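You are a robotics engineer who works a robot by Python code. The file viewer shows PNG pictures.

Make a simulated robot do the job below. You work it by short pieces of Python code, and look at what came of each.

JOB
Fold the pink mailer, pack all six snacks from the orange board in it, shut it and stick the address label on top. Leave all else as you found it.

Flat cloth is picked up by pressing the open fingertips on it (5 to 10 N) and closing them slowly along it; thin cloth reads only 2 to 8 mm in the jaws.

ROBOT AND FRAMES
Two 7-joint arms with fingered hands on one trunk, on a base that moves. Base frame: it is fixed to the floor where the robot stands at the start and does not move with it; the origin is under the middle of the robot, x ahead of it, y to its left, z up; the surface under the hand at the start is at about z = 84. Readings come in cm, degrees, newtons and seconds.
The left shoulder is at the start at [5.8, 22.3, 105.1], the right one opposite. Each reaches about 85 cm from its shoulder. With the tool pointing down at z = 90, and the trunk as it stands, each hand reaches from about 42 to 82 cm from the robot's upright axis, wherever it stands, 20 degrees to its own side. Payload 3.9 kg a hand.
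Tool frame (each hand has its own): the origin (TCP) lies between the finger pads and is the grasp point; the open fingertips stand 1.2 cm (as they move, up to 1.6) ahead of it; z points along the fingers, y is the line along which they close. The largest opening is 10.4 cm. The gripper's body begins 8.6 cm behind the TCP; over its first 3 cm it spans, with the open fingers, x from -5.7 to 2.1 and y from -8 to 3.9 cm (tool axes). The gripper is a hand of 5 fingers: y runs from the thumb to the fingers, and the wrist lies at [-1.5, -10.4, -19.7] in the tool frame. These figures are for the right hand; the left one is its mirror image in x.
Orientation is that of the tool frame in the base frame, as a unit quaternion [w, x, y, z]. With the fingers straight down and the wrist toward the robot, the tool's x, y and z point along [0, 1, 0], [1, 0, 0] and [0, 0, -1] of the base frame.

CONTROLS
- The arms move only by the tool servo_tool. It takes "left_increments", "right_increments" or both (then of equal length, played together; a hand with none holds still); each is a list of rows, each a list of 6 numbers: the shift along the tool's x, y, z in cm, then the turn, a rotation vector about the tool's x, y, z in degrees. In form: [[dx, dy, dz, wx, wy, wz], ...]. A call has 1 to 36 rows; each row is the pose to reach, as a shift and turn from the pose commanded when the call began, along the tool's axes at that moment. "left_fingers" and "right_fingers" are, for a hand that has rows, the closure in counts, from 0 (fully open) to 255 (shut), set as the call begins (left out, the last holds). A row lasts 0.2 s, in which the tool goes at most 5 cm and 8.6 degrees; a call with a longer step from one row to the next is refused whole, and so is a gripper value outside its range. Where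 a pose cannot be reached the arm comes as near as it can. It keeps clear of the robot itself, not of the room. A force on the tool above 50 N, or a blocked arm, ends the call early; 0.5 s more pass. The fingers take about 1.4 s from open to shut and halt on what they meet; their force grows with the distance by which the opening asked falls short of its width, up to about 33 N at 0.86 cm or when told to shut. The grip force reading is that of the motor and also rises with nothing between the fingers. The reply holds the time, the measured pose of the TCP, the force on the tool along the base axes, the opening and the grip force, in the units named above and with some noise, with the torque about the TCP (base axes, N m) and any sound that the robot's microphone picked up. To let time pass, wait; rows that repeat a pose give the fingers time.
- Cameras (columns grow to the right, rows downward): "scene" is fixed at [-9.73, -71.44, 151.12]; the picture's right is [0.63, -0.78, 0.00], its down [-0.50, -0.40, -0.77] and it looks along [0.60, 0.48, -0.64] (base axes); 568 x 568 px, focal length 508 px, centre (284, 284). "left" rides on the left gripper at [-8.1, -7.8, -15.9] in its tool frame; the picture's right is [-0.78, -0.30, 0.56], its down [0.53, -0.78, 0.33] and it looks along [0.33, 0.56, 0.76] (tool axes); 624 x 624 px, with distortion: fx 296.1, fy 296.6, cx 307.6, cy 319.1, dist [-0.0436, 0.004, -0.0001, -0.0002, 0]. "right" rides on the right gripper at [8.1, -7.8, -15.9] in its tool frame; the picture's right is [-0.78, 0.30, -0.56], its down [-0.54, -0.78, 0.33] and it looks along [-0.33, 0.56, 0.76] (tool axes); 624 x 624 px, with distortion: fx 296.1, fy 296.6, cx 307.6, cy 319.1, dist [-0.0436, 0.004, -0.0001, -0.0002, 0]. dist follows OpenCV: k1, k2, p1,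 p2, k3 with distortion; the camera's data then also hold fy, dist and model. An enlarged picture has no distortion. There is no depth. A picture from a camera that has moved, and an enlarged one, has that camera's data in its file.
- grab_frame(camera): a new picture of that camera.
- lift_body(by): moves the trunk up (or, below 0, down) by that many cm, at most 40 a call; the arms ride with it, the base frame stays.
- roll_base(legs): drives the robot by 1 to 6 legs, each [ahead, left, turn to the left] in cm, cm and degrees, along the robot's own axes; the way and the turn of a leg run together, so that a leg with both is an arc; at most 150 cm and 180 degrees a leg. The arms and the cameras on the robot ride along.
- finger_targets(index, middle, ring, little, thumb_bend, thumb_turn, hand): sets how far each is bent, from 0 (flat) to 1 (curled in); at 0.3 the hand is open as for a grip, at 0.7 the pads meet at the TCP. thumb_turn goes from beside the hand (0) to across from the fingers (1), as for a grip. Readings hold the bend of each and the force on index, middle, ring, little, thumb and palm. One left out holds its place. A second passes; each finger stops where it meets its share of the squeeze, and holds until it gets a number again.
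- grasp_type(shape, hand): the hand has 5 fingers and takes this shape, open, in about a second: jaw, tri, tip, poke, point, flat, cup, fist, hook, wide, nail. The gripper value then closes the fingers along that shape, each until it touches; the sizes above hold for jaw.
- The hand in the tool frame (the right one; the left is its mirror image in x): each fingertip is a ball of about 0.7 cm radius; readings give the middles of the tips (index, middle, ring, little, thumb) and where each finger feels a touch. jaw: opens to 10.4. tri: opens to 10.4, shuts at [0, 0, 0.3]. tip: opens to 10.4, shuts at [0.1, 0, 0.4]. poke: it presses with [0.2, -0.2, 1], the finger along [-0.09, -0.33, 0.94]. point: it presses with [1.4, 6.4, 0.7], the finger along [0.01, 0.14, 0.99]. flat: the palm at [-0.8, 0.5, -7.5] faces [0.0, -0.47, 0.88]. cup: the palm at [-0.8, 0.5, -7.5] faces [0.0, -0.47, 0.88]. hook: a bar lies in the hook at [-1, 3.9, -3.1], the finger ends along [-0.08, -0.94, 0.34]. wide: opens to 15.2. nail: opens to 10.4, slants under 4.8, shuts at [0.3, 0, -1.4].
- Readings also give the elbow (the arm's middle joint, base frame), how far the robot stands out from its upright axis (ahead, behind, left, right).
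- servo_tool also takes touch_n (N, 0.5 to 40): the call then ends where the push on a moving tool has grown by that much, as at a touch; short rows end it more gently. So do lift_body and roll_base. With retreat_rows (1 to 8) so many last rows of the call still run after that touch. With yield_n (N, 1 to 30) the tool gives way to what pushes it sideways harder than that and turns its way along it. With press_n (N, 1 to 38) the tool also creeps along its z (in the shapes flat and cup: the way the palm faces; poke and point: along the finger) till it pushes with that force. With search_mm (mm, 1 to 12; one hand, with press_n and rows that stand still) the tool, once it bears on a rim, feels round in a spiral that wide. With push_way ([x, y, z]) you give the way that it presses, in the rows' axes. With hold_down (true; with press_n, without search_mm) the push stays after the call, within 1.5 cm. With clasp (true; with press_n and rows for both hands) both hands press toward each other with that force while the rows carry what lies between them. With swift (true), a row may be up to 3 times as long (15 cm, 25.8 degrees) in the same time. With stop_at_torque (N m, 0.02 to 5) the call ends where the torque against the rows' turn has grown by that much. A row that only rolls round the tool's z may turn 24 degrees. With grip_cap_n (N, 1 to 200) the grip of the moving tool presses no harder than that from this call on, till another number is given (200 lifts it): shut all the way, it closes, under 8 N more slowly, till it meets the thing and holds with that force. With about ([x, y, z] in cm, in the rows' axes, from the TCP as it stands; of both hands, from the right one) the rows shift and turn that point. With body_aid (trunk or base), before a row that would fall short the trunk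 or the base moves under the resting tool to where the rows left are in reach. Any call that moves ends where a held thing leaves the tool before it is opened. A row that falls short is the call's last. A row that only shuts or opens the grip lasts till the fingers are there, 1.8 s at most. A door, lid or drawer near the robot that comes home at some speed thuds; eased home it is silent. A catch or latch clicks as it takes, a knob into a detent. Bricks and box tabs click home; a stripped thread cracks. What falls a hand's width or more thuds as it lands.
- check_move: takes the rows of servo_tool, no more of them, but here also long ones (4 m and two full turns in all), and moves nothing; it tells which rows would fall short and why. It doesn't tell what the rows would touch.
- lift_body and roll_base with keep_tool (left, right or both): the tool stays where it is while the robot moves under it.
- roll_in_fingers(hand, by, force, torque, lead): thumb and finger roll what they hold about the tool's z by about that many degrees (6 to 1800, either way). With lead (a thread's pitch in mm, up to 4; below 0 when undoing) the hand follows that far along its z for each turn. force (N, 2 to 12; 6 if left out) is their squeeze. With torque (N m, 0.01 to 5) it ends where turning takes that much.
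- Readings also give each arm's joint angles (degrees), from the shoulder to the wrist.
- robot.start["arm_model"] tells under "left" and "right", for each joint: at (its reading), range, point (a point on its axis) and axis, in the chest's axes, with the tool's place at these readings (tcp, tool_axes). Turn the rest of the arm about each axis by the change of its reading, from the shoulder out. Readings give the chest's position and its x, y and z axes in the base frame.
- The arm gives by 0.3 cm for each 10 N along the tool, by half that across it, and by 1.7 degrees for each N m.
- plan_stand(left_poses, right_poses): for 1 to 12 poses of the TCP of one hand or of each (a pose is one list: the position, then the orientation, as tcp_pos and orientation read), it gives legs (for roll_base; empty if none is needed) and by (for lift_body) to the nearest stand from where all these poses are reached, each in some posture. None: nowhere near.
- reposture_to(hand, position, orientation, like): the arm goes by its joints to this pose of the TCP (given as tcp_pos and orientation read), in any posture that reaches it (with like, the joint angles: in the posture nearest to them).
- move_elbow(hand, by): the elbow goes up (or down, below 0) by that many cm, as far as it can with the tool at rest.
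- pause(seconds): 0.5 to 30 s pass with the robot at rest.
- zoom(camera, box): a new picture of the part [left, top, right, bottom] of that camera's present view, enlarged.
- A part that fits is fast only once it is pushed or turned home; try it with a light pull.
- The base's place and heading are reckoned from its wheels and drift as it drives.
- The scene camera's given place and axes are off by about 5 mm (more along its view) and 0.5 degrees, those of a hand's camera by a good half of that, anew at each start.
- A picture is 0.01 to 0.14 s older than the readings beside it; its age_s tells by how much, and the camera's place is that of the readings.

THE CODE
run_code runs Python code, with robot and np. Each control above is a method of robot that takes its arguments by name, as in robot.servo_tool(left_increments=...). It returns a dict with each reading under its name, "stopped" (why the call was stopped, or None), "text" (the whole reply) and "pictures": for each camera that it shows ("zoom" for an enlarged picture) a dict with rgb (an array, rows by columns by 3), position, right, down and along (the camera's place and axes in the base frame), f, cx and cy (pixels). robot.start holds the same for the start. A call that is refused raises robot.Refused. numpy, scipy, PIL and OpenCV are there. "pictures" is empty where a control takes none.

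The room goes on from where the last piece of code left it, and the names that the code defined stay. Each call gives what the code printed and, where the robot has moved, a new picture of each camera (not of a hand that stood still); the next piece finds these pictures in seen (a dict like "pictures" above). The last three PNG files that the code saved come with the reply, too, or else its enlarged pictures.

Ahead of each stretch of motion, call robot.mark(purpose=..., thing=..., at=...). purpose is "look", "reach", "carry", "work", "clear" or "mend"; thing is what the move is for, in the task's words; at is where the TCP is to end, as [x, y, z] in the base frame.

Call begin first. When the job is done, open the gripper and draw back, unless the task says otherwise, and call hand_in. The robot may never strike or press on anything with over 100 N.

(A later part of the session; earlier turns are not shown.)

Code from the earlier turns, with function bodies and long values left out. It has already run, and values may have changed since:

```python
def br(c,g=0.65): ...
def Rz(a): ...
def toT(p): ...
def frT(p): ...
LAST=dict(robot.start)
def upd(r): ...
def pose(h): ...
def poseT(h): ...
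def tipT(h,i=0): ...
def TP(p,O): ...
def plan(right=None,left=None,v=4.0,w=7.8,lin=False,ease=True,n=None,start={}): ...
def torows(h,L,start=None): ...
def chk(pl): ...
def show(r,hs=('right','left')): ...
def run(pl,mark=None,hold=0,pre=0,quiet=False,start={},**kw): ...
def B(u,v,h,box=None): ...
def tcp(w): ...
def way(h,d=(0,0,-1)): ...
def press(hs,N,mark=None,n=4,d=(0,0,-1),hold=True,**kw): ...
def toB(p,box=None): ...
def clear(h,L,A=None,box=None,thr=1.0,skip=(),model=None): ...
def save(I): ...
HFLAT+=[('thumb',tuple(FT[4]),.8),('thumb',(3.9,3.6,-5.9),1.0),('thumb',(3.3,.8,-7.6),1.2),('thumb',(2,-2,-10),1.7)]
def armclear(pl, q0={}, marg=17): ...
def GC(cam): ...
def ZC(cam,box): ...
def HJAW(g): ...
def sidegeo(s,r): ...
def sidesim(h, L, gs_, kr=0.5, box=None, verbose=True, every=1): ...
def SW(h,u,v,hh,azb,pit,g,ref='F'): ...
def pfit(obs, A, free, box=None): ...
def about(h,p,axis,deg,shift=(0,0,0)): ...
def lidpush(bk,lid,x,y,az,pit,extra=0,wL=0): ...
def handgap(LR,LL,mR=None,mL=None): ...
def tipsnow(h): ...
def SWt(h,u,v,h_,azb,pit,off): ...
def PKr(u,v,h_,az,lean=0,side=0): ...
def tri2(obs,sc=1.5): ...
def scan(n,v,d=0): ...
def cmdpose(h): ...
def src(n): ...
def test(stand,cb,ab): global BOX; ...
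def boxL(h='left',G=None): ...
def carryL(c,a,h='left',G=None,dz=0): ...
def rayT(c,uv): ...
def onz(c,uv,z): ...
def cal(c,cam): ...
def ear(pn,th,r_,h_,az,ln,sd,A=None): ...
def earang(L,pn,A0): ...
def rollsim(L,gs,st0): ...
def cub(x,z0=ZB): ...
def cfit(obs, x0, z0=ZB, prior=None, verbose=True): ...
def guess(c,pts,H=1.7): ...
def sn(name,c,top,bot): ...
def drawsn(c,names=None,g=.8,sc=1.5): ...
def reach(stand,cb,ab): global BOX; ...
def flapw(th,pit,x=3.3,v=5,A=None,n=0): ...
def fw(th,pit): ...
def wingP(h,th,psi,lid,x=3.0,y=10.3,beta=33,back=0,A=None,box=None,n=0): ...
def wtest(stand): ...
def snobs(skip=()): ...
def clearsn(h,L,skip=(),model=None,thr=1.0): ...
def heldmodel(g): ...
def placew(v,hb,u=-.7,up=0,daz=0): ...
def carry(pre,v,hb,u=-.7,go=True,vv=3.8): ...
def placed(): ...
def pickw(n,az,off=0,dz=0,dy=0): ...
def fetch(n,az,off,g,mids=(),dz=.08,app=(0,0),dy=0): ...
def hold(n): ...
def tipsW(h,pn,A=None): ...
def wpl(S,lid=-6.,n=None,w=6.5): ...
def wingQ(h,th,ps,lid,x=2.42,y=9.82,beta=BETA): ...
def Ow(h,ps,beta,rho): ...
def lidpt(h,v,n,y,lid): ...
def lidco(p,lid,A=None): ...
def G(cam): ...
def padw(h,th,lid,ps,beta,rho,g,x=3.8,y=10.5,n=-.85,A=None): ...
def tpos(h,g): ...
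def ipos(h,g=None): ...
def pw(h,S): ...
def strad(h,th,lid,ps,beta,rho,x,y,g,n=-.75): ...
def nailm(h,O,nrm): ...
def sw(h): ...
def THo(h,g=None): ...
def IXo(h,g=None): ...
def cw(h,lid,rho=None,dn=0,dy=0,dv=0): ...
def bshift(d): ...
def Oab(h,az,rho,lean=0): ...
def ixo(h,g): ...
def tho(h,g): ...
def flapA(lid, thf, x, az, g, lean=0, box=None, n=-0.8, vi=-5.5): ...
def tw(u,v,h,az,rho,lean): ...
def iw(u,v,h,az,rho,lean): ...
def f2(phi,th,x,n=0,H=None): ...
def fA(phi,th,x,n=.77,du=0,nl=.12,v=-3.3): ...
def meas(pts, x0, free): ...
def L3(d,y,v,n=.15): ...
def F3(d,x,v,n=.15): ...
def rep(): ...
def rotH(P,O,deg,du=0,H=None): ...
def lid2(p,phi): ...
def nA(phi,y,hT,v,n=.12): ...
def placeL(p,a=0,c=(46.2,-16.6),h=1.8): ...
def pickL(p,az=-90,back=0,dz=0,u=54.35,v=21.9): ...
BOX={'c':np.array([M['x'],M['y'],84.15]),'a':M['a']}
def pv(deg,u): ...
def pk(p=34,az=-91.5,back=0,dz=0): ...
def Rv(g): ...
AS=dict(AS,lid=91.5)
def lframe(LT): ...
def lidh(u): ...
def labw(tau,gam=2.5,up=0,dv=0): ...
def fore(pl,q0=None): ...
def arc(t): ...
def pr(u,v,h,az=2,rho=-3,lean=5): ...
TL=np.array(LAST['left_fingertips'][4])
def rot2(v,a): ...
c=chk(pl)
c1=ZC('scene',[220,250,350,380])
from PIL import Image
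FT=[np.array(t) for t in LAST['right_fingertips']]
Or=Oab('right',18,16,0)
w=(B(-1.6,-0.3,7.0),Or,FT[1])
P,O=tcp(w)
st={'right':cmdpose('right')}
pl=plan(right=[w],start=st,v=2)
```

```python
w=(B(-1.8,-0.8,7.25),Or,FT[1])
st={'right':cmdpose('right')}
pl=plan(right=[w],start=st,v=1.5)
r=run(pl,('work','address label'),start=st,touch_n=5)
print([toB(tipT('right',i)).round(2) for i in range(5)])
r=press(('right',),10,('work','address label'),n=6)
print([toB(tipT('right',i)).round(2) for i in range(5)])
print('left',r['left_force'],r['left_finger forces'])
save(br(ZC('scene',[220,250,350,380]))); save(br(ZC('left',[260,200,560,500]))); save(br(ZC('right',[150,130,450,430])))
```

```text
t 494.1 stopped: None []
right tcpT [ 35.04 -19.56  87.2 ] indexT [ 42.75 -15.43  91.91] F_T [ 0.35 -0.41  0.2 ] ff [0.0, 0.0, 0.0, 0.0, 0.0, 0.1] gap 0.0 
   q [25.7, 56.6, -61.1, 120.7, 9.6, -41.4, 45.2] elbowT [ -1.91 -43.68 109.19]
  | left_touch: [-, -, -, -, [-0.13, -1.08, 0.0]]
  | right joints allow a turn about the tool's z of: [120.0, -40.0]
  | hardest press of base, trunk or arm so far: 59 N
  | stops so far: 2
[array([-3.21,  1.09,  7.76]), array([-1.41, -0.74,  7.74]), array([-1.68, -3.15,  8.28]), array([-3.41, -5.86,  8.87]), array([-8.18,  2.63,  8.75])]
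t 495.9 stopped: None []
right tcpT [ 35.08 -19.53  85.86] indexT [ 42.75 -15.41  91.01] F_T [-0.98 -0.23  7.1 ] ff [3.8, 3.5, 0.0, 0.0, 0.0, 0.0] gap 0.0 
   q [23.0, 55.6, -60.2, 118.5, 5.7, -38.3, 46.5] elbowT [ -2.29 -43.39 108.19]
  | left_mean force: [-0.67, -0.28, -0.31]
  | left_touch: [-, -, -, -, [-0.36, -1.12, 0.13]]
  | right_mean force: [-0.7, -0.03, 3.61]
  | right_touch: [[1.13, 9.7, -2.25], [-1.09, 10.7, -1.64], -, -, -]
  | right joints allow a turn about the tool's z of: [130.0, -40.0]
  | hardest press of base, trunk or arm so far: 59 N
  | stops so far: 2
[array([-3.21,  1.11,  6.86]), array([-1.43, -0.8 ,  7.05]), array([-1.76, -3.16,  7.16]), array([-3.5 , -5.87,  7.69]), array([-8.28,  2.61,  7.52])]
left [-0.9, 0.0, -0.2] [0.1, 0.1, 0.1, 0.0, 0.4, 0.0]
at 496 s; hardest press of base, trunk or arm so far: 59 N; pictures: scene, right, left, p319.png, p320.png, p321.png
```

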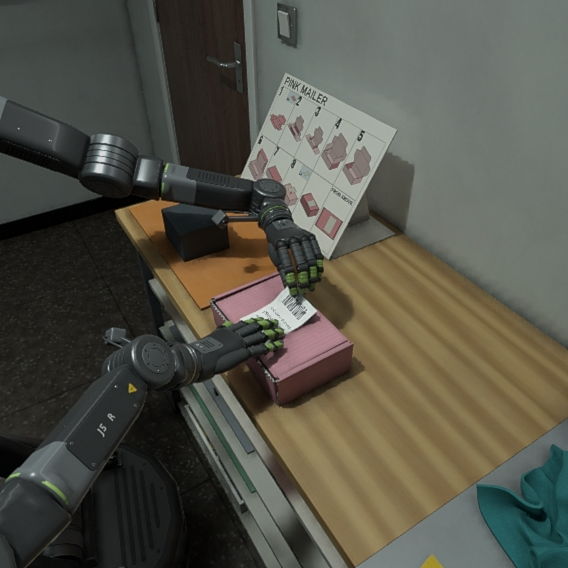

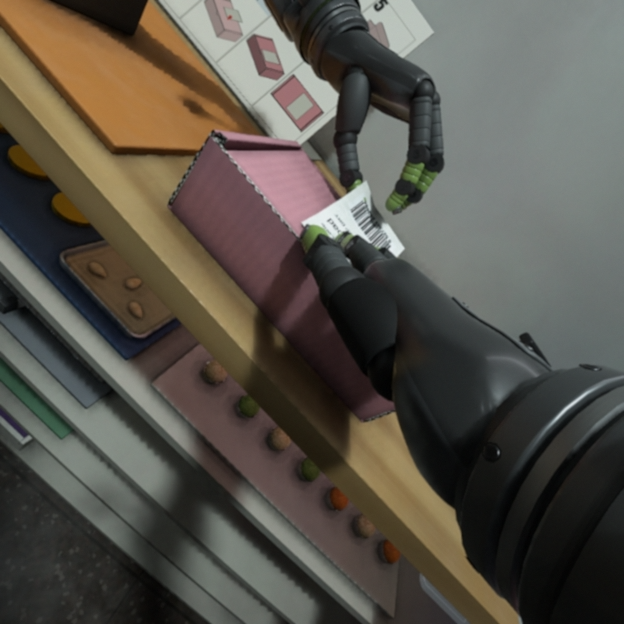

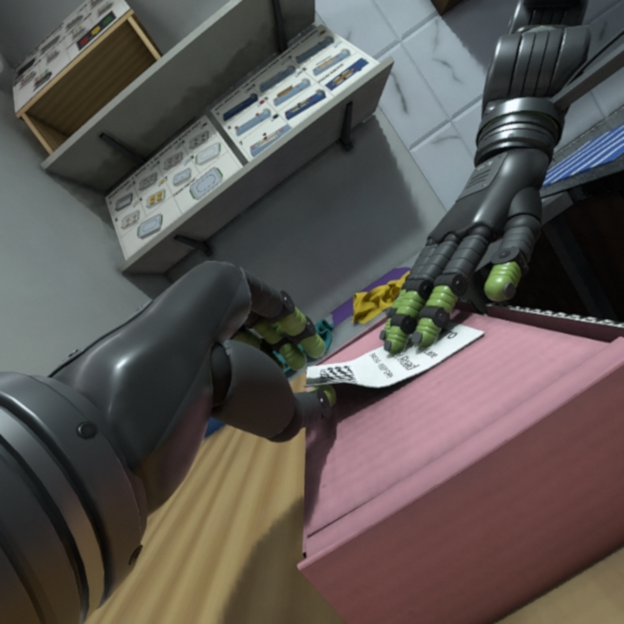

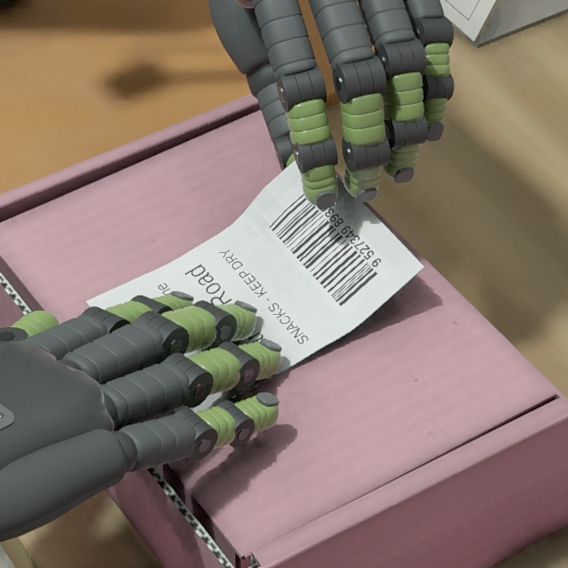

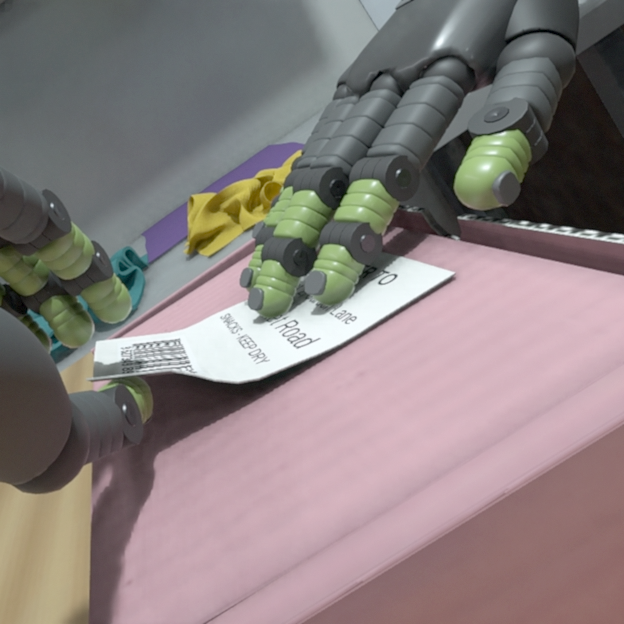

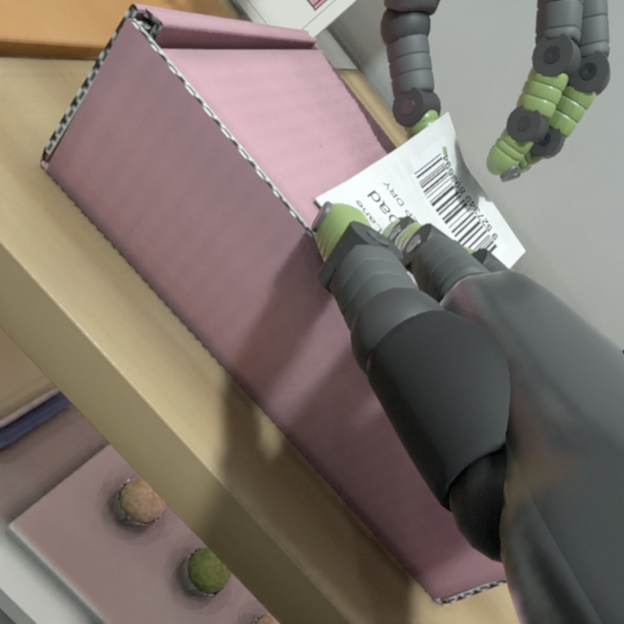

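```python
r=press(('right',),14,('work','address label'),n=5)
print([toB(tipT('right',i)).round(2) for i in range(5)])
P,O=cmdpose('left')
st={'left':(P,O)}
for d in [(-0.3,3.5,0.0),(0,3.5,0)]:
    pl=plan(left=[TP(P+np.array(d),O)],start=st,v=.6)
    chk(pl); fore(pl['left']); clear('left',pl['left'],AS,BOX,1.0,model=HJAW(2.1))
print('thumb',toB(tipT('left',4)))
save(br(ZC('left',[260,200,560,500])))
```

```text
t 497.4 stopped: None []
right tcpT [ 35.14 -19.42  85.65] indexT [ 42.67 -15.4   91.02] F_T [-1.59 -1.82 13.1 ] ff [5.3, 7.5, 0.0, 0.1, 0.1, 0.1] gap 0.0 
   q [21.5, 55.1, -59.3, 117.8, 3.3, -36.9, 47.6] elbowT [ -2.64 -43.3  107.82]
  | left_mean force: [-0.31, 0.06, -0.58]
  | right_mean force: [-0.98, -0.66, 10.56]
  | right_touch: [[1.23, 9.56, -2.09], [-1.14, 10.68, -1.77], -, -, -]
  | right joints allow a turn about the tool's z of: [130.0, -40.0]
  | hardest press of base, trunk or arm so far: 59 N
  | stops so far: 2
[array([-3.29,  1.12,  6.87]), array([-1.44, -0.66,  6.89]), array([-1.95, -3.12,  7.01]), array([-3.6 , -5.86,  7.86]), array([-8.35,  2.68,  7.41])]
8 rows: every row is in reach
forearm-dispenser (3.3, 7, np.float64(1.0)) [ 50.   7. -43.  38. 124. -72. -99.] e0.0 [ 31.  24. 107.] [57.  9. 99.]
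left clear<1: {'ttip/lid': (0.9, 7)}
8 rows: every row is in reach
forearm-dispenser (3.5, 7, np.float64(1.0)) [ 51.   6. -42.  36. 124. -72. -99.] e0.0 [ 31.  24. 107.] [57.  9. 99.]
left clear<1: {'ttip/lid': (0.9, 7)}
thumb [4.36 2.82 8.19]
at 497 s; hardest press of base, trunk or arm so far: 59 N; pictures: scene, p322.png
```

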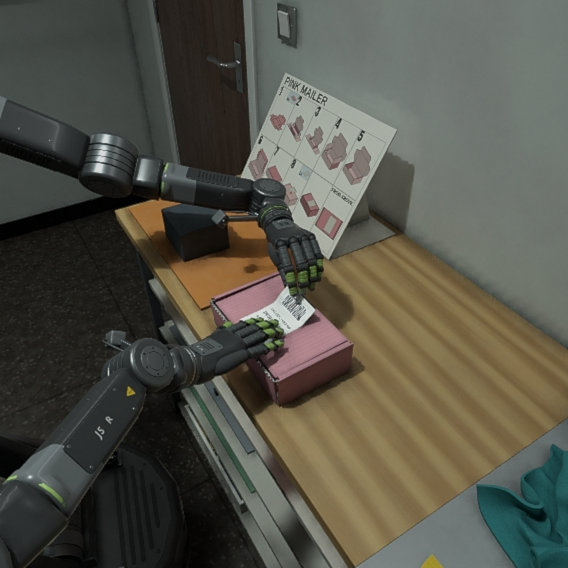

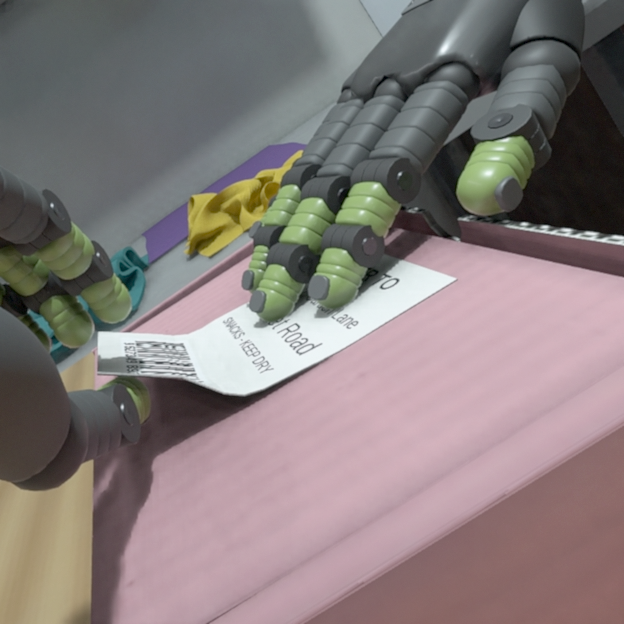

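```python
P,O=cmdpose('left'); st={'left':(P,O)}
pl=plan(left=[TP(P+np.array([-0.3,4.0,0.0]),O)],start=st,v=.7)
r=run(pl,('clear','address label'),start=st)
print('right',toT(r['right_force']),r['right_finger forces'])
print('thumb',toB(tipT('left',4)))
save(br(ZC('scene',[220,250,350,380]))); save(br(ZC('left',[260,200,560,500]))); save(br(ZC('right',[230,130,430,330])))
```

```text
t 500.4 stopped: None []
left tcpT [ 49.99 -10.58  93.71] indexT [ 49.08 -11.74  94.67] F_T [ 0.35 -0.09 -0.6 ] ff [0.0, 0.0, 0.1, 0.1, 0.0, 0.0] gap 1.87 
   q [50.4, 8.4, -44.3, 39.4, 125.6, -71.3, -98.3] elbowT [ 30.96  24.79 106.59]
  | right_touch: [[1.18, 9.51, -2.0], [-0.96, 10.53, -1.43], -, -, -]
  | left joints allow a turn about the tool's z of: [10.0, -50.0]
  | hardest press of base, trunk or arm so far: 59 N
  | stops so far: 2
right [ 0.8  -0.78 14.5 ] [5.4, 9.6, 0.1, 0.1, 0.1, 0.0]
thumb [4.26 6.78 8.18]
at 500 s; hardest press of base, trunk or arm so far: 59 N; pictures: scene, right, left, p323.png, p324.png, p325.png
```

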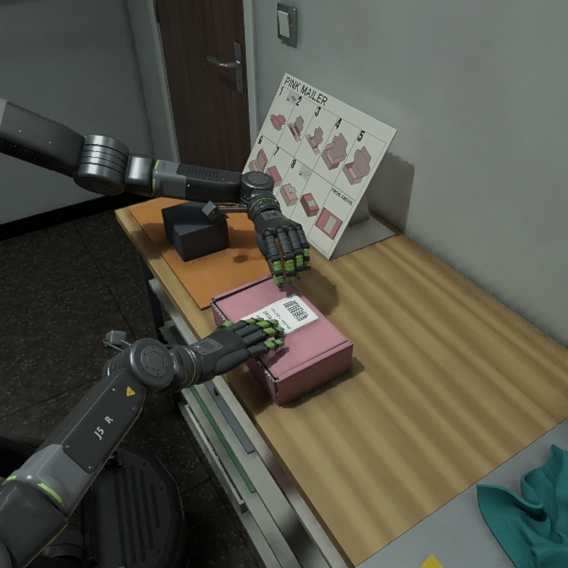

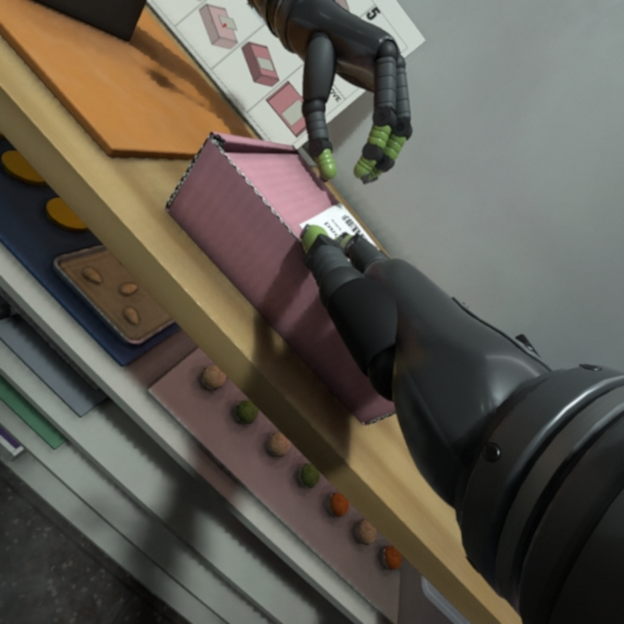

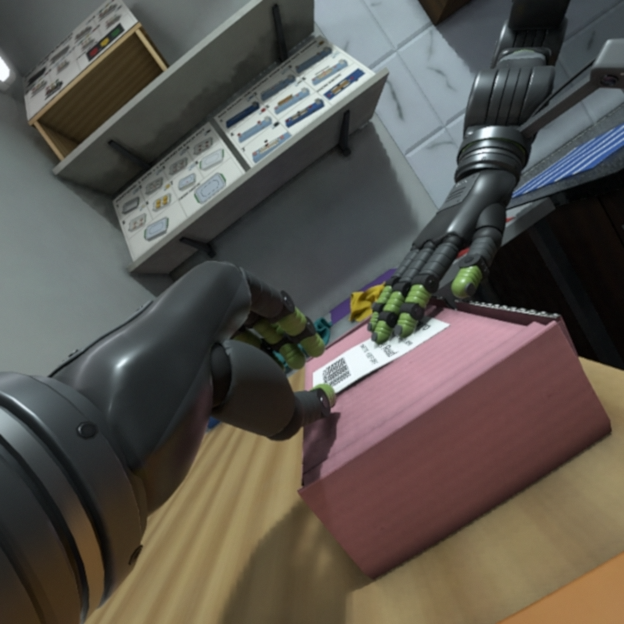

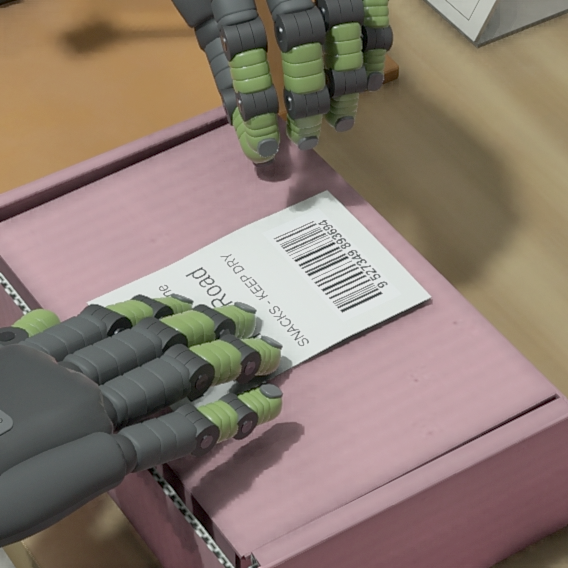

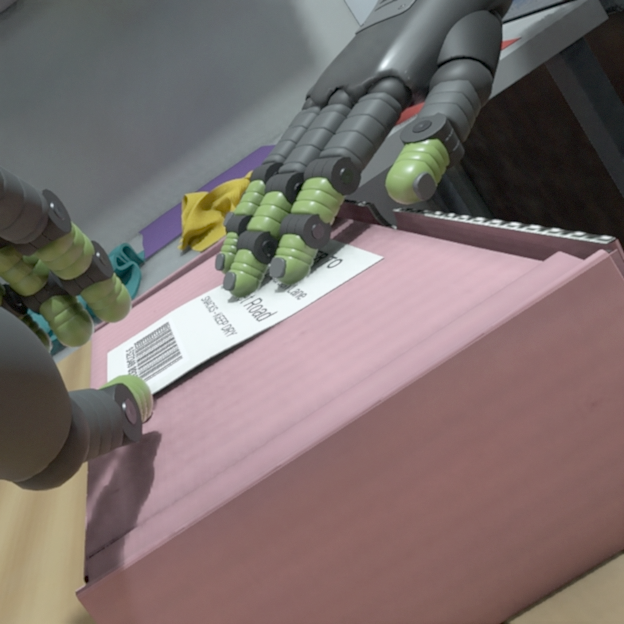

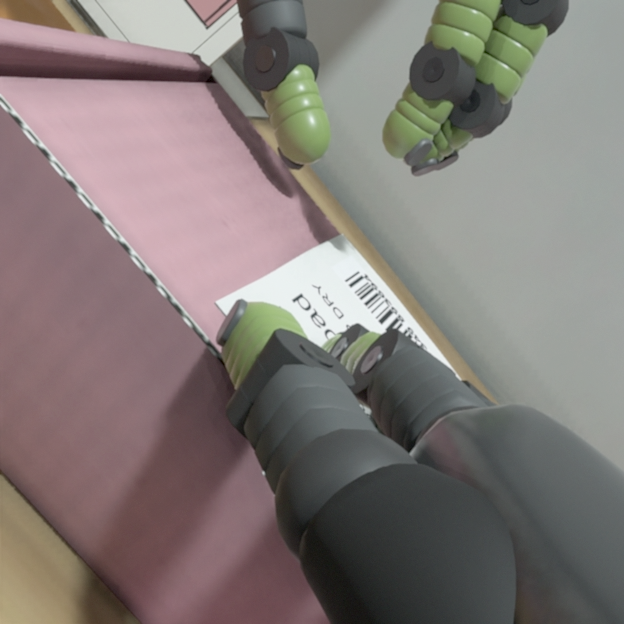

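```python
st={'right':cmdpose('right')}
print(toB(st['right'][0]),toB(poseT('right')[0]))
W=[(B(-1.2,-0.7,8.0),Or,FT[1]),(B(2.6,-0.8,8.3),Or,FT[1]),(B(3.9,-0.8,7.2),Or,FT[1])]
pl=plan(right=W,start=st,v=1.3)
chk(pl)
clear('right',pl['right'],AS,BOX,2.0,model=HFLAT)
P,O=tcp((B(3.9,-0.8,5.9),Or,FT[1])); clear('right',[(P,O)],AS,BOX,2.0,model=HFLAT)
handgap(pl['right'],[poseT('left')],HFLAT,HJAW(2.1))
armclear(pl)
for P,O in pl['right']: print(toB(P+O@FT[1]).round(2))
```

```text
[-10.8   -2.83   0.23] [-10.8   -2.84   1.58]
9 rows: every row is in reach
right clear<2: {'tip/lid': (-0.7, 0), 'fing/lid': (-0.0, 0), 'thumb/F': (0.0, 0), 'fing/flap': (1.1, 0), 'thumb/lid': (1.1, 0), 'thumb/flap': (1.1, 0), 'fing/F': (1.3, 0)}
right clear<2: {'tip/lid': (-0.7, 0), 'fing/lid': (0.2, 0), 'thumb/lid': (0.3, 0), 'thumb/F': (1.2, 0), 'thumb/flap': (1.5, 0)}
hand-hand gap (3.2, 'tip', 'itip', 6)
right arm gap (8.2, 'cabinet', 0, np.float64(0.0)) elbow z [107, 108, 109, 109, 109, 108, 108, 108, 108] q [ 34.  50. -63. 110.  18. -39.  39.] err 0.0
[-1.76 -0.8   5.66]
[-1.64 -0.75  6.79]
[-1.32 -0.7   7.88]
[-0.25 -0.73  8.17]
[ 0.88 -0.76  8.25]
[ 2.02 -0.79  8.29]
[ 3.11 -0.8   8.09]
[ 3.65 -0.8   7.51]
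[ 3.9 -0.8  7.2]
at 500 s; hardest press of base, trunk or arm so far: 59 N; pictures: scene
```

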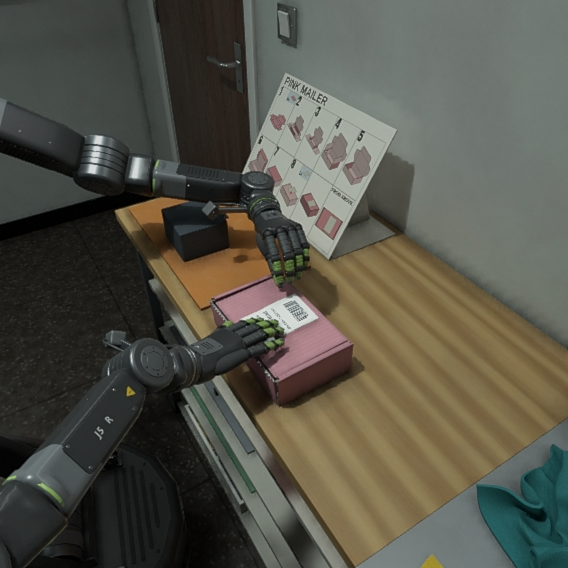

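```python
r=run(pl,('work','address label'),start=st)
print([toB(tipT('right',i)).round(2) for i in range(5)])
r=press(('right',),14,('work','address label'),n=9)
print([toB(tipT('right',i)).round(2) for i in range(5)])
save(br(ZC('scene',[220,250,350,380]))); save(br(ZC('left',[270,260,500,490])))
```

```text
t 502.7 stopped: None []
right tcpT [ 40.52 -19.38  87.09] indexT [ 48.42 -15.12  91.44] F_T [ 0.22  0.6  -0.3 ] ff [0.0, 0.1, 0.0, 0.0, 0.0, 0.1] gap 0.0 
   q [35.5, 49.9, -63.4, 110.8, 22.1, -42.6, 35.8] elbowT [  3.18 -42.38 108.24]
  | right joints allow a turn about the tool's z of: [120.0, -210.0]
  | hardest press of base, trunk or arm so far: 59 N
  | stops so far: 2
[array([2.46, 1.36, 7.29]), array([ 4.15, -0.4 ,  7.17]), array([ 3.91, -2.88,  7.61]), array([ 2.44, -5.56,  8.62]), array([-2.52,  2.85,  8.46])]
t 505.0 stopped: None []
right tcpT [ 40.7  -19.36  86.13] indexT [ 48.37 -15.09  91.09] F_T [-1.14 -0.07 14.3 ] ff [4.3, 7.5, 2.3, 0.1, 0.1, 0.0] gap 0.0 
   q [32.0, 49.0, -61.9, 109.0, 16.7, -38.8, 37.8] elbowT [  2.03 -42.01 107.47]
  | left_mean force: [-0.1, -0.02, -0.02]
  | right_mean force: [-1.73, -0.1, 8.87]
  | right_touch: [[1.18, 9.57, -2.2], [-1.13, 10.67, -1.79], [-3.16, 9.71, -1.71], -, -]
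  | right joints allow a turn about the tool's z of: [130.0, -30.0]
  | hardest press of base, trunk or arm so far: 59 N
  | stops so far: 2
[array([2.41, 1.39, 6.94]), array([ 4.25, -0.52,  7.07]), array([ 3.92, -2.98,  7.05]), array([ 2.32, -5.65,  8.02]), array([-2.58,  2.8 ,  7.7 ])]
at 505 s; hardest press of base, trunk or arm so far: 59 N; pictures: scene, right, p326.png, p327.png
```

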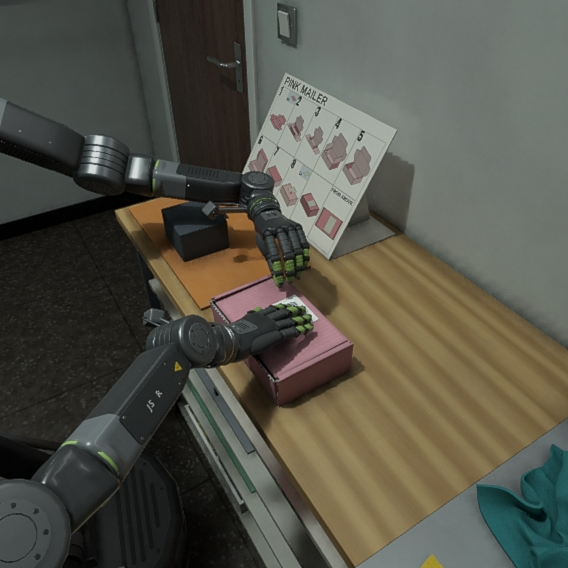

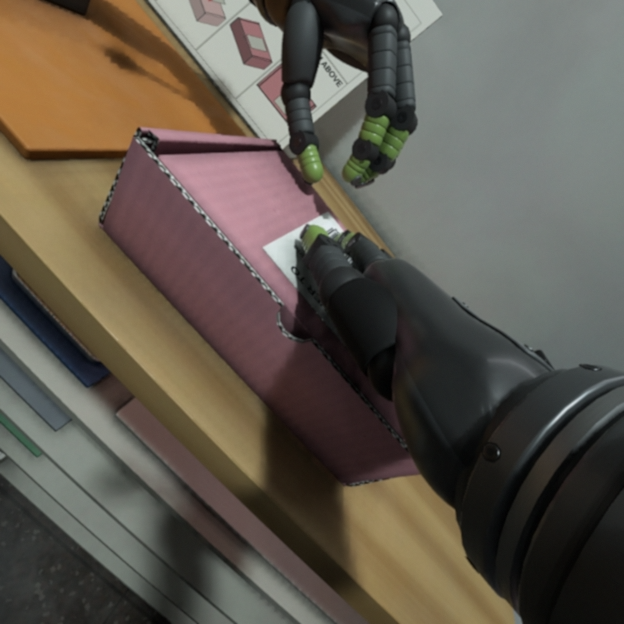

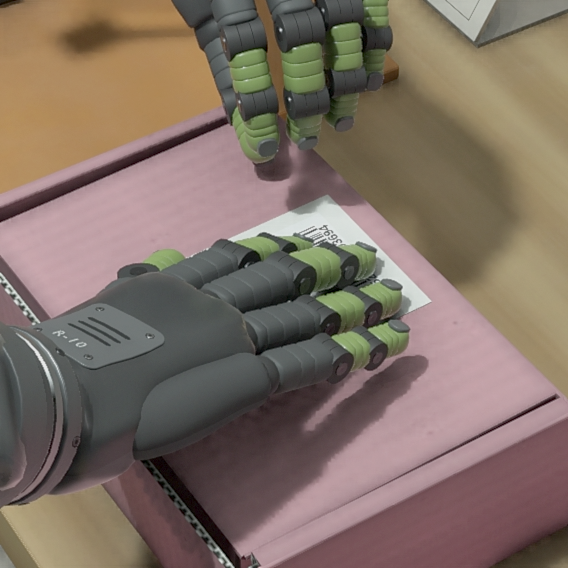

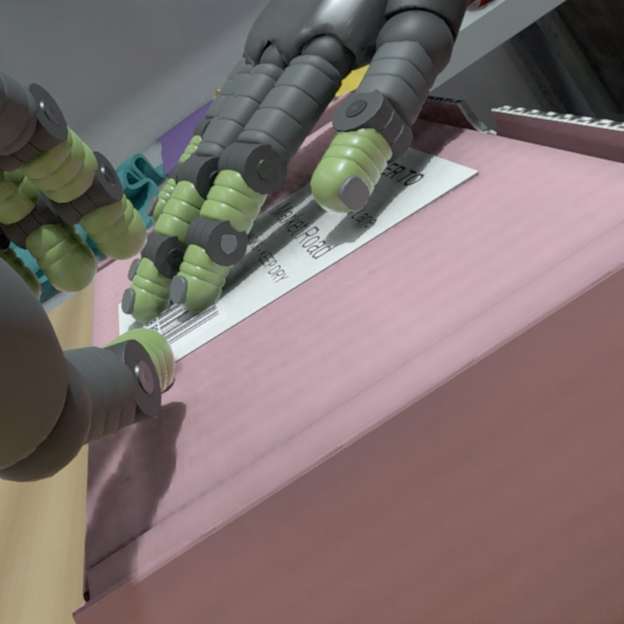

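```python
st={'right':cmdpose('right')}
W=[(B(3.7,-0.7,7.9),Or,FT[1]),(B(1.8,-0.1,8.1),Or,FT[1]),(B(0.8,0.2,7.1),Or,FT[1])]
pl=plan(right=W,start=st,v=1.3)
print(robot.check_move(right_increments=torows('right',pl['right'],st['right']))['text'].split('\n')[0])
g=handgap(pl['right'],[poseT('left')],HFLAT,HJAW(2.1))
if g>1.5:
    r=run(pl,('work','address label'),start=st)
    print([toB(tipT('right',i)).round(2) for i in range(5)])
    r=press(('right',),14,('work','address label'),n=10)
    print([toB(tipT('right',i)).round(2) for i in range(5)])
    save(br(ZC('scene',[260,275,335,350]))); save(br(ZC('left',[270,260,500,490])))
```

```text
every row is in reach
hand-hand gap (3.0, 'tip', 'itip', 2)
t 506.9 stopped: None []
right tcpT [ 37.42 -18.47  87.46] indexT [ 45.3  -14.2   91.76] F_T [-0.34 -0.54  0.  ] ff [0.0, 0.0, 0.0, 0.1, 0.1, 0.1] gap 0.0 
   q [31.1, 52.0, -61.8, 117.2, 17.9, -45.8, 39.0] elbowT [  1.03 -43.01 107.78]
  | right joints allow a turn about the tool's z of: [120.0, -240.0]
  | hardest press of base, trunk or arm so far: 59 N
  | stops so far: 2
[array([-0.65,  2.3 ,  7.61]), array([1.14, 0.51, 7.46]), array([ 0.69, -1.94,  7.56]), array([-0.63, -4.67,  8.95]), array([-5.54,  3.77,  8.81])]
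t 509.5 stopped: None []
right tcpT [ 37.74 -18.4   85.98] indexT [ 45.63 -14.21  91.05] F_T [-1.42 -0.8  13.8 ] ff [5.4, 7.1, 1.2, 0.0, 0.0, 0.0] gap 0.0 
   q [27.2, 50.9, -60.6, 114.6, 12.3, -40.6, 40.9] elbowT [ -0.   -42.28 106.96]
  | left_mean force: [0.05, 0.11, -0.21]
  | right_mean force: [-2.25, -0.51, 7.94]
  | right_touch: [[1.19, 9.64, -2.21], [-1.07, 10.82, -1.77], [-3.21, 9.75, -1.92], -, -]
  | right joints allow a turn about the tool's z of: [120.0, -40.0]
  | hardest press of base, trunk or arm so far: 59 N
  | stops so far: 2
[array([-0.32,  2.29,  6.9 ]), array([1.4 , 0.46, 6.91]), array([ 1.07, -1.95,  6.96]), array([-0.61, -4.69,  7.82]), array([-5.51,  3.76,  7.56])]
at 509 s; hardest press of base, trunk or arm so far: 59 N; pictures: scene, right, p328.png, p329.png
```

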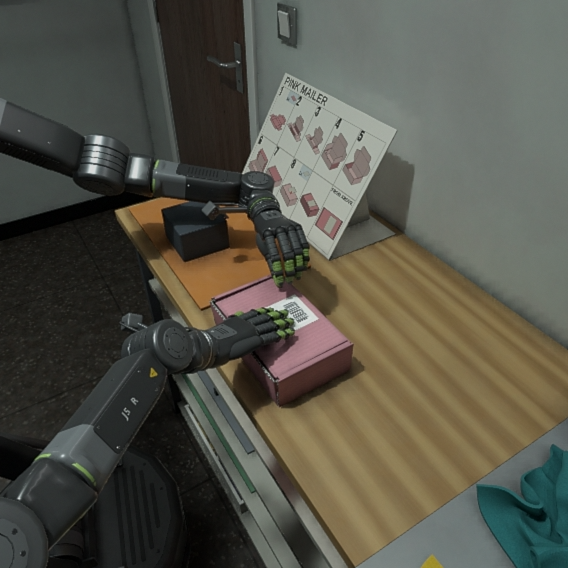

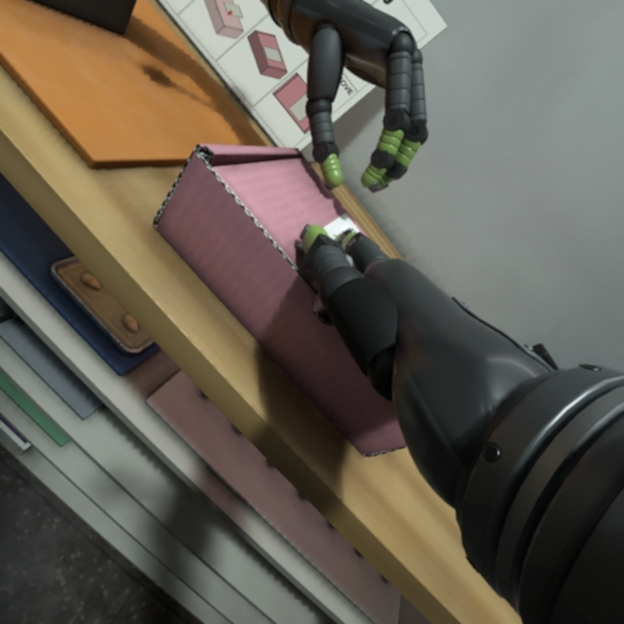

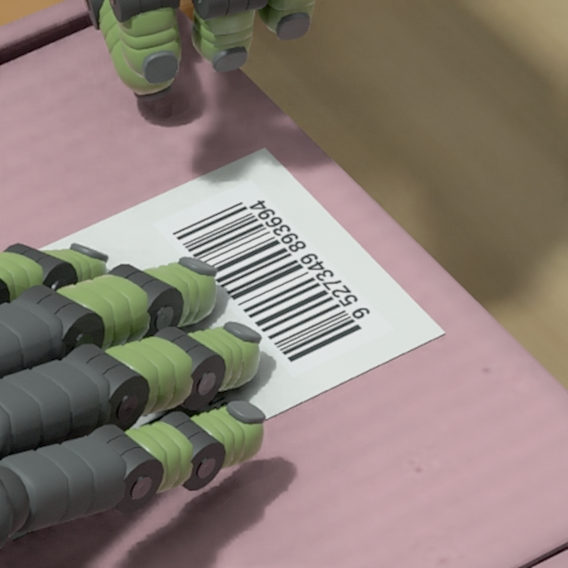

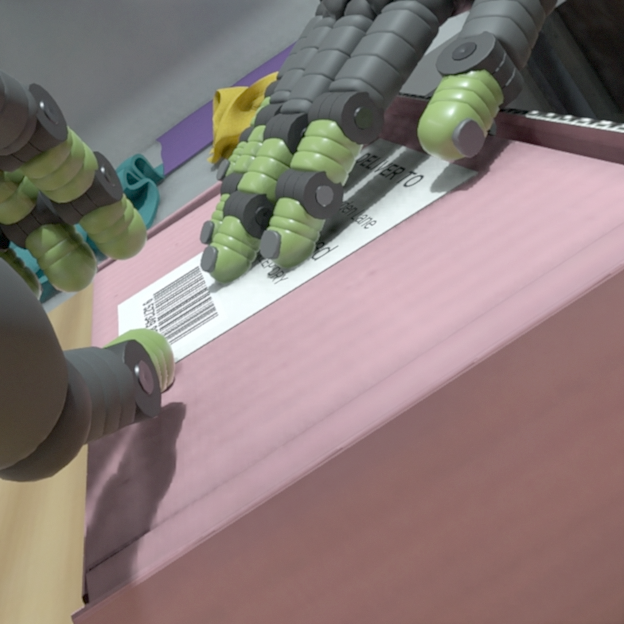

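```python
O2=Oab('right',18,27,0)
st={'right':cmdpose('right')}
W=[(B(0.6,0.2,7.8),Or,FT[1]),(B(-2.8,0.0,8.0),O2,FT[1]),(B(-4.2,-0.1,6.95),O2,FT[1])]
pl=plan(right=W,start=st,v=1.4,w=4)
print(robot.check_move(right_increments=torows('right',pl['right'],st['right']))['text'].split('\n')[0],len(pl['right']))
P,O=tcp((B(-4.2,-0.1,6.4),O2,FT[1])); clear('right',[(P,O)],AS,BOX,2.0,model=HFLAT)
print([toB(P+O@t).round(1) for t in FT])
armclear(pl)
```

```text
every row is in reach 8
right clear<2: {'tip/lid': (-0.6, 0), 'fing/F': (-0.1, 0), 'tip/flap': (-0.0, 0), 'fing/lid': (0.5, 0), 'fing/flap': (0.5, 0), 'tip/F': (0.9, 0)}
[array([-6. ,  1.7,  6.1]), array([-4.2, -0.1,  6.4]), array([-4.5, -2.3,  7. ]), array([-6.4, -5.1,  7.1]), array([-11.3,   3.9,   6.1])]
right arm gap (5.7, 'cabinet', 7, np.float64(0.0)) elbow z [106, 107, 107, 106, 105, 105, 105, 105] q [  6.  53. -50. 119. -16. -31.  54.] err 0.0
at 509 s; hardest press of base, trunk or arm so far: 59 N; pictures: scene
```

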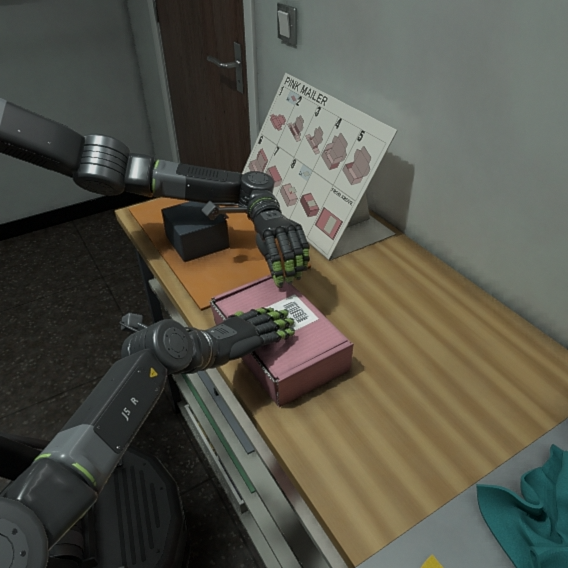

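```python
for rho,lean in [(10,0),(6,0),(6,5),(6,-5)]:
    O2=Oab('right',18,rho,lean)
    P,O=tcp((B(-4.2,-0.1,6.4),O2,FT[1])); print(rho,lean); clear('right',[(P,O)],AS,BOX,1.5,model=HFLAT)
    print([toB(P+O@t).round(1) for t in FT])
    armclear({'right':[(P,O)]})
```

```text
10 0
right clear<1.5: {'tip/lid': (-0.1, 0), 'tip/flap': (0.2, 0), 'fing/F': (0.9, 0), 'tip/F': (1.0, 0), 'fing/lid': (1.2, 0), 'fing/flap': (1.2, 0)}
[array([-6. ,  1.7,  6.6]), array([-4.2, -0.1,  6.4]), array([-4.3, -2.3,  7. ]), array([-6.1, -5.1,  7.7]), array([-11.1,   3.9,   8.2])]
right arm gap (9.9, 'cabinet', 0, np.float64(0.0)) elbow z [109] q [ 26.  58. -61. 124.  17. -47.  42.] err 0.0
6 0
right clear<1.5: {'tip/lid': (-0.0, 0), 'tip/flap': (0.3, 0), 'tip/F': (1.0, 0), 'fing/F': (1.1, 0), 'fing/lid': (1.4, 0), 'fing/flap': (1.4, 0)}
[array([-6. ,  1.7,  6.7]), array([-4.2, -0.1,  6.4]), array([-4.3, -2.3,  7. ]), array([-6. , -5.1,  7.8]), array([-10.9,   3.9,   8.7])]
right arm gap (10.9, 'cabinet', 0, np.float64(0.0)) elbow z [110] q [ 31.  58. -63. 124.  25. -50.  40.] err 0.0
6 5
right clear<1.5: {'tip/lid': (0.0, 0), 'tip/flap': (0.5, 0), 'tip/F': (1.1, 0), 'fing/F': (1.3, 0), 'fing/lid': (1.4, 0)}
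[array([-6. ,  1.7,  6.9]), array([-4.2, -0.1,  6.4]), array([-4.3, -2.3,  6.9]), array([-5.9, -5.2,  7.5]), array([-10.9,   3.7,   9.2])]
right arm gap (11.7, 'cabinet', 0, np.float64(0.0)) elbow z [111] q [ 32.  60. -63. 123.  32. -45.  38.] err 0.0
6 -5
right clear<1.5: {'tip/lid': (-0.2, 0), 'tip/flap': (0.2, 0), 'fing/F': (0.9, 0), 'tip/F': (1.0, 0), 'fing/lid': (1.2, 0), 'fing/flap': (1.2, 0)}
[array([-6. ,  1.8,  6.5]), array([-4.2, -0.1,  6.4]), array([-4.3, -2.2,  7.2]), array([-6.1, -5. ,  8.2]), array([-11. ,   4.2,   8.2])]
right arm gap (10.1, 'cabinet', 0, np.float64(0.0)) elbow z [109] q [ 29.  56. -63. 126.  19. -56.  40.] err 0.0
at 509 s; hardest press of base, trunk or arm so far: 59 N; pictures: none, as the robot has not moved
```

```python
O2=Oab('right',18,9,3)
st={'right':cmdpose('right')}
W=[(B(0.6,0.2,7.8),Or,FT[1]),(B(-2.8,0.0,8.0),O2,FT[1]),(B(-4.3,-0.1,6.95),O2,FT[1])]
pl=plan(right=W,start=st,v=1.4,w=4)
print(robot.check_move(right_increments=torows('right',pl['right'],st['right']))['text'].split('\n')[0],len(pl['right']))
r=run(pl,('work','address label'),start=st)
print([toB(tipT('right',i)).round(2) for i in range(5)])
r=press(('right',),13,('work','address label'),n=10)
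print([toB(tipT('right',i)).round(2) for i in range(5)])
cS0=ZC('scene',[220,250,350,380]); cL0=ZC('left',[270,260,500,490])
save(br(cS0)); save(br(cL0))
```

```text
every row is in reach 8
t 511.5 stopped: None []
right tcpT [ 31.94 -18.69  88.86] indexT [ 40.38 -14.67  92.14] F_T [-1.02  0.81 -0.1 ] ff [0.0, 0.1, 0.1, 0.0, 0.0, 0.1] gap 9.58 
   q [31.0, 58.9, -61.5, 125.2, 28.8, -49.9, 38.7] elbowT [ -0.95 -44.81 110.85]
  | right joints allow a turn about the tool's z of: [80.0, -220.0]
  | hardest press of base, trunk or arm so far: 59 N
  | stops so far: 2
[array([-5.57,  1.87,  7.99]), array([-3.82,  0.13,  7.47]), array([-4.08, -2.16,  7.99]), array([-5.39, -5.07,  9.03]), array([-10.26,   3.35,   9.99])]
t 514.0 stopped: None []
right tcpT [ 32.16 -18.71  87.16] indexT [ 40.45 -14.66  90.83] F_T [-1.79 -1.25 12.3 ] ff [3.6, 9.1, 0.4, 0.0, 0.0, 0.0] gap 0.01 
   q [27.3, 58.2, -61.0, 123.2, 23.0, -44.9, 40.2] elbowT [ -1.61 -44.7  110.04]
  | left_mean force: [-0.01, 0.06, -0.05]
  | right_mean force: [-1.91, -0.29, 7.66]
  | right_touch: [[1.16, 9.56, -1.79], [-1.17, 10.65, -1.7], [-3.23, 9.67, -1.79], -, -]
  | right joints allow a turn about the tool's z of: [110.0, -220.0]
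  | hardest press of base, trunk or arm so far: 59 N
  | stops so far: 2
[array([-5.51,  1.88,  6.68]), array([-3.63,  0.07,  6.58]), array([-3.93, -2.38,  6.81]), array([-5.4 , -5.14,  7.73]), array([-10.34,   3.26,   8.55])]
at 514 s; hardest press of base, trunk or arm so far: 59 N; pictures: scene, right, p330.png, p331.png
```

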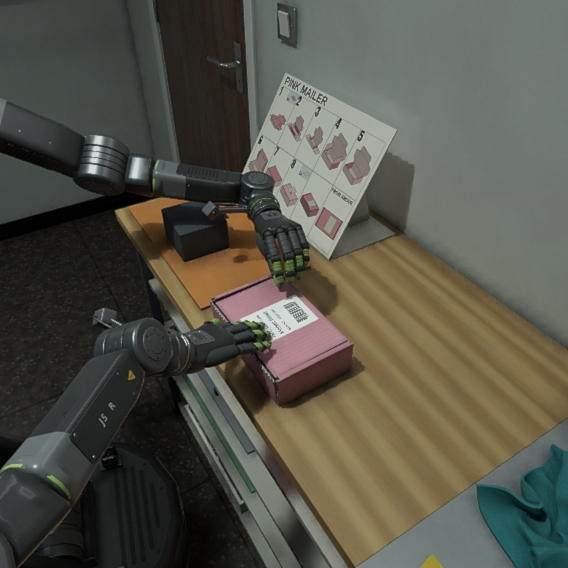

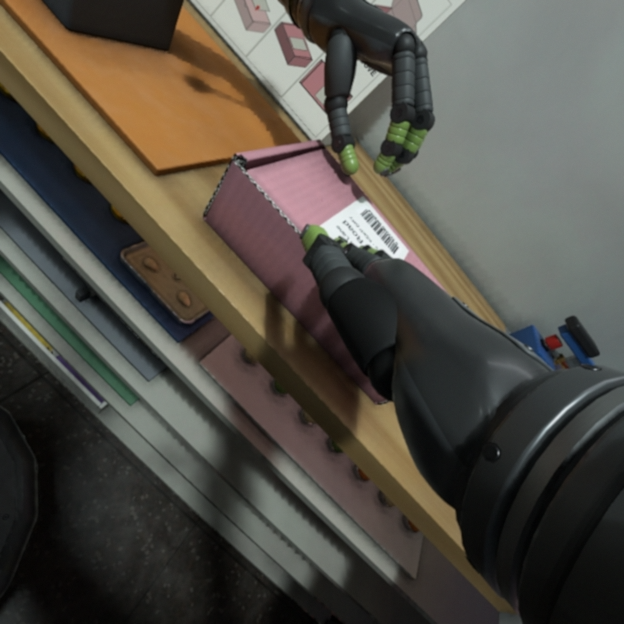

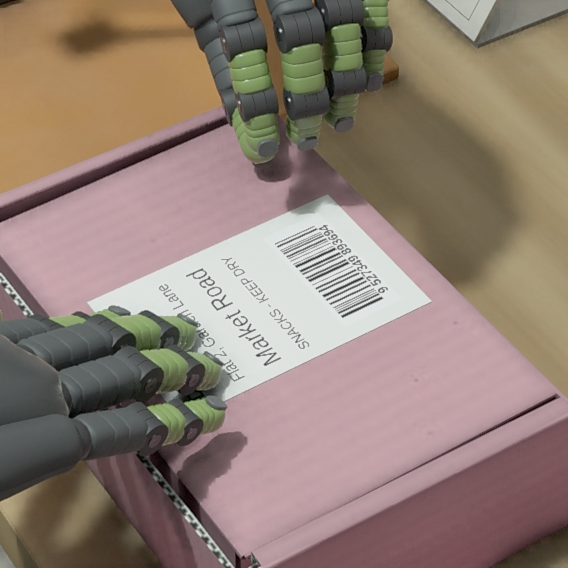

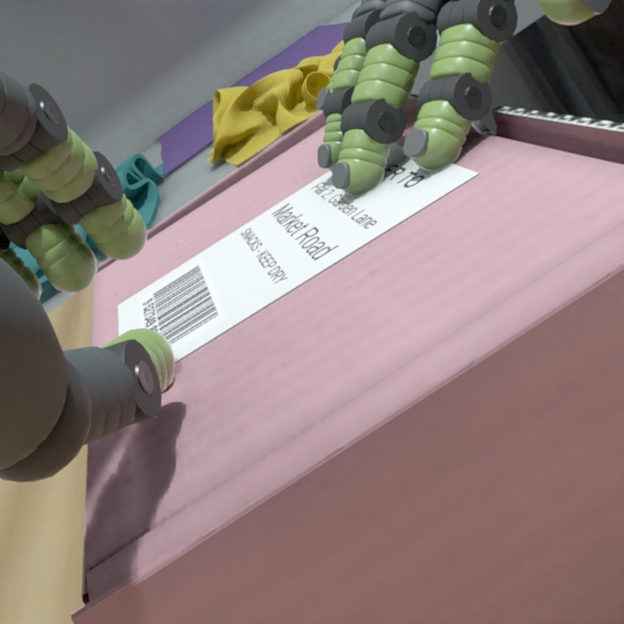

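```python
P,O=cmdpose('right')
dv=O.T@np.array([1.,0,0])
rows=[[0]*6]*4+[list(np.round(dv*s,3))+[0,0,0] for s in (0.3,0.7,1.2,1.7,2.1,2.4)]
robot.mark(purpose='work',thing='address label',at=[round(float(x),1) for x in frT(P+np.array([2.4,0,1.]))])
r=upd(robot.servo_tool(right_increments=rows,press_n=3,push_way=way('right',(0,0,-1)))); show(r,('right',))
print([toB(tipT('right',i)).round(2) for i in range(5)])
cS1=ZC('scene',[220,250,350,380]); cL1=ZC('left',[270,260,500,490])
save(br(cS1)); save(br(cL1))
d=np.abs(cS1['rgb'].astype(int)-cS0['rgb'].astype(int)).sum(2)
save(Image.fromarray(np.clip(d*2,0,255).astype(np.uint8)))
```

```text
t 516.6 stopped: None []
right tcpT [ 34.19 -18.51  88.24] indexT [ 42.63 -14.48  91.85] F_T [-2.85 -0.03  5.7 ] ff [0.1, 5.3, 0.0, 0.0, 0.0, 0.1] gap 0.01 
   q [32.2, 55.7, -61.4, 120.5, 29.5, -47.9, 36.2] elbowT [  0.31 -43.75 110.04]
  | right_touch: [-, [-0.98, 10.21, -1.18], -, -, -]
  | right joints allow a turn about the tool's z of: [110.0, -210.0]
  | hardest press of base, trunk or arm so far: 59 N
  | stops so far: 2
[array([-3.33,  2.04,  7.7 ]), array([-1.96,  0.37,  6.86]), array([-1.89, -2.13,  7.65]), array([-3.25, -4.89,  8.62]), array([-8.19,  3.5 ,  9.5 ])]
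at 517 s; hardest press of base, trunk or arm so far: 59 N; pictures: scene, right, p332.png, p333.png, p334.png
```

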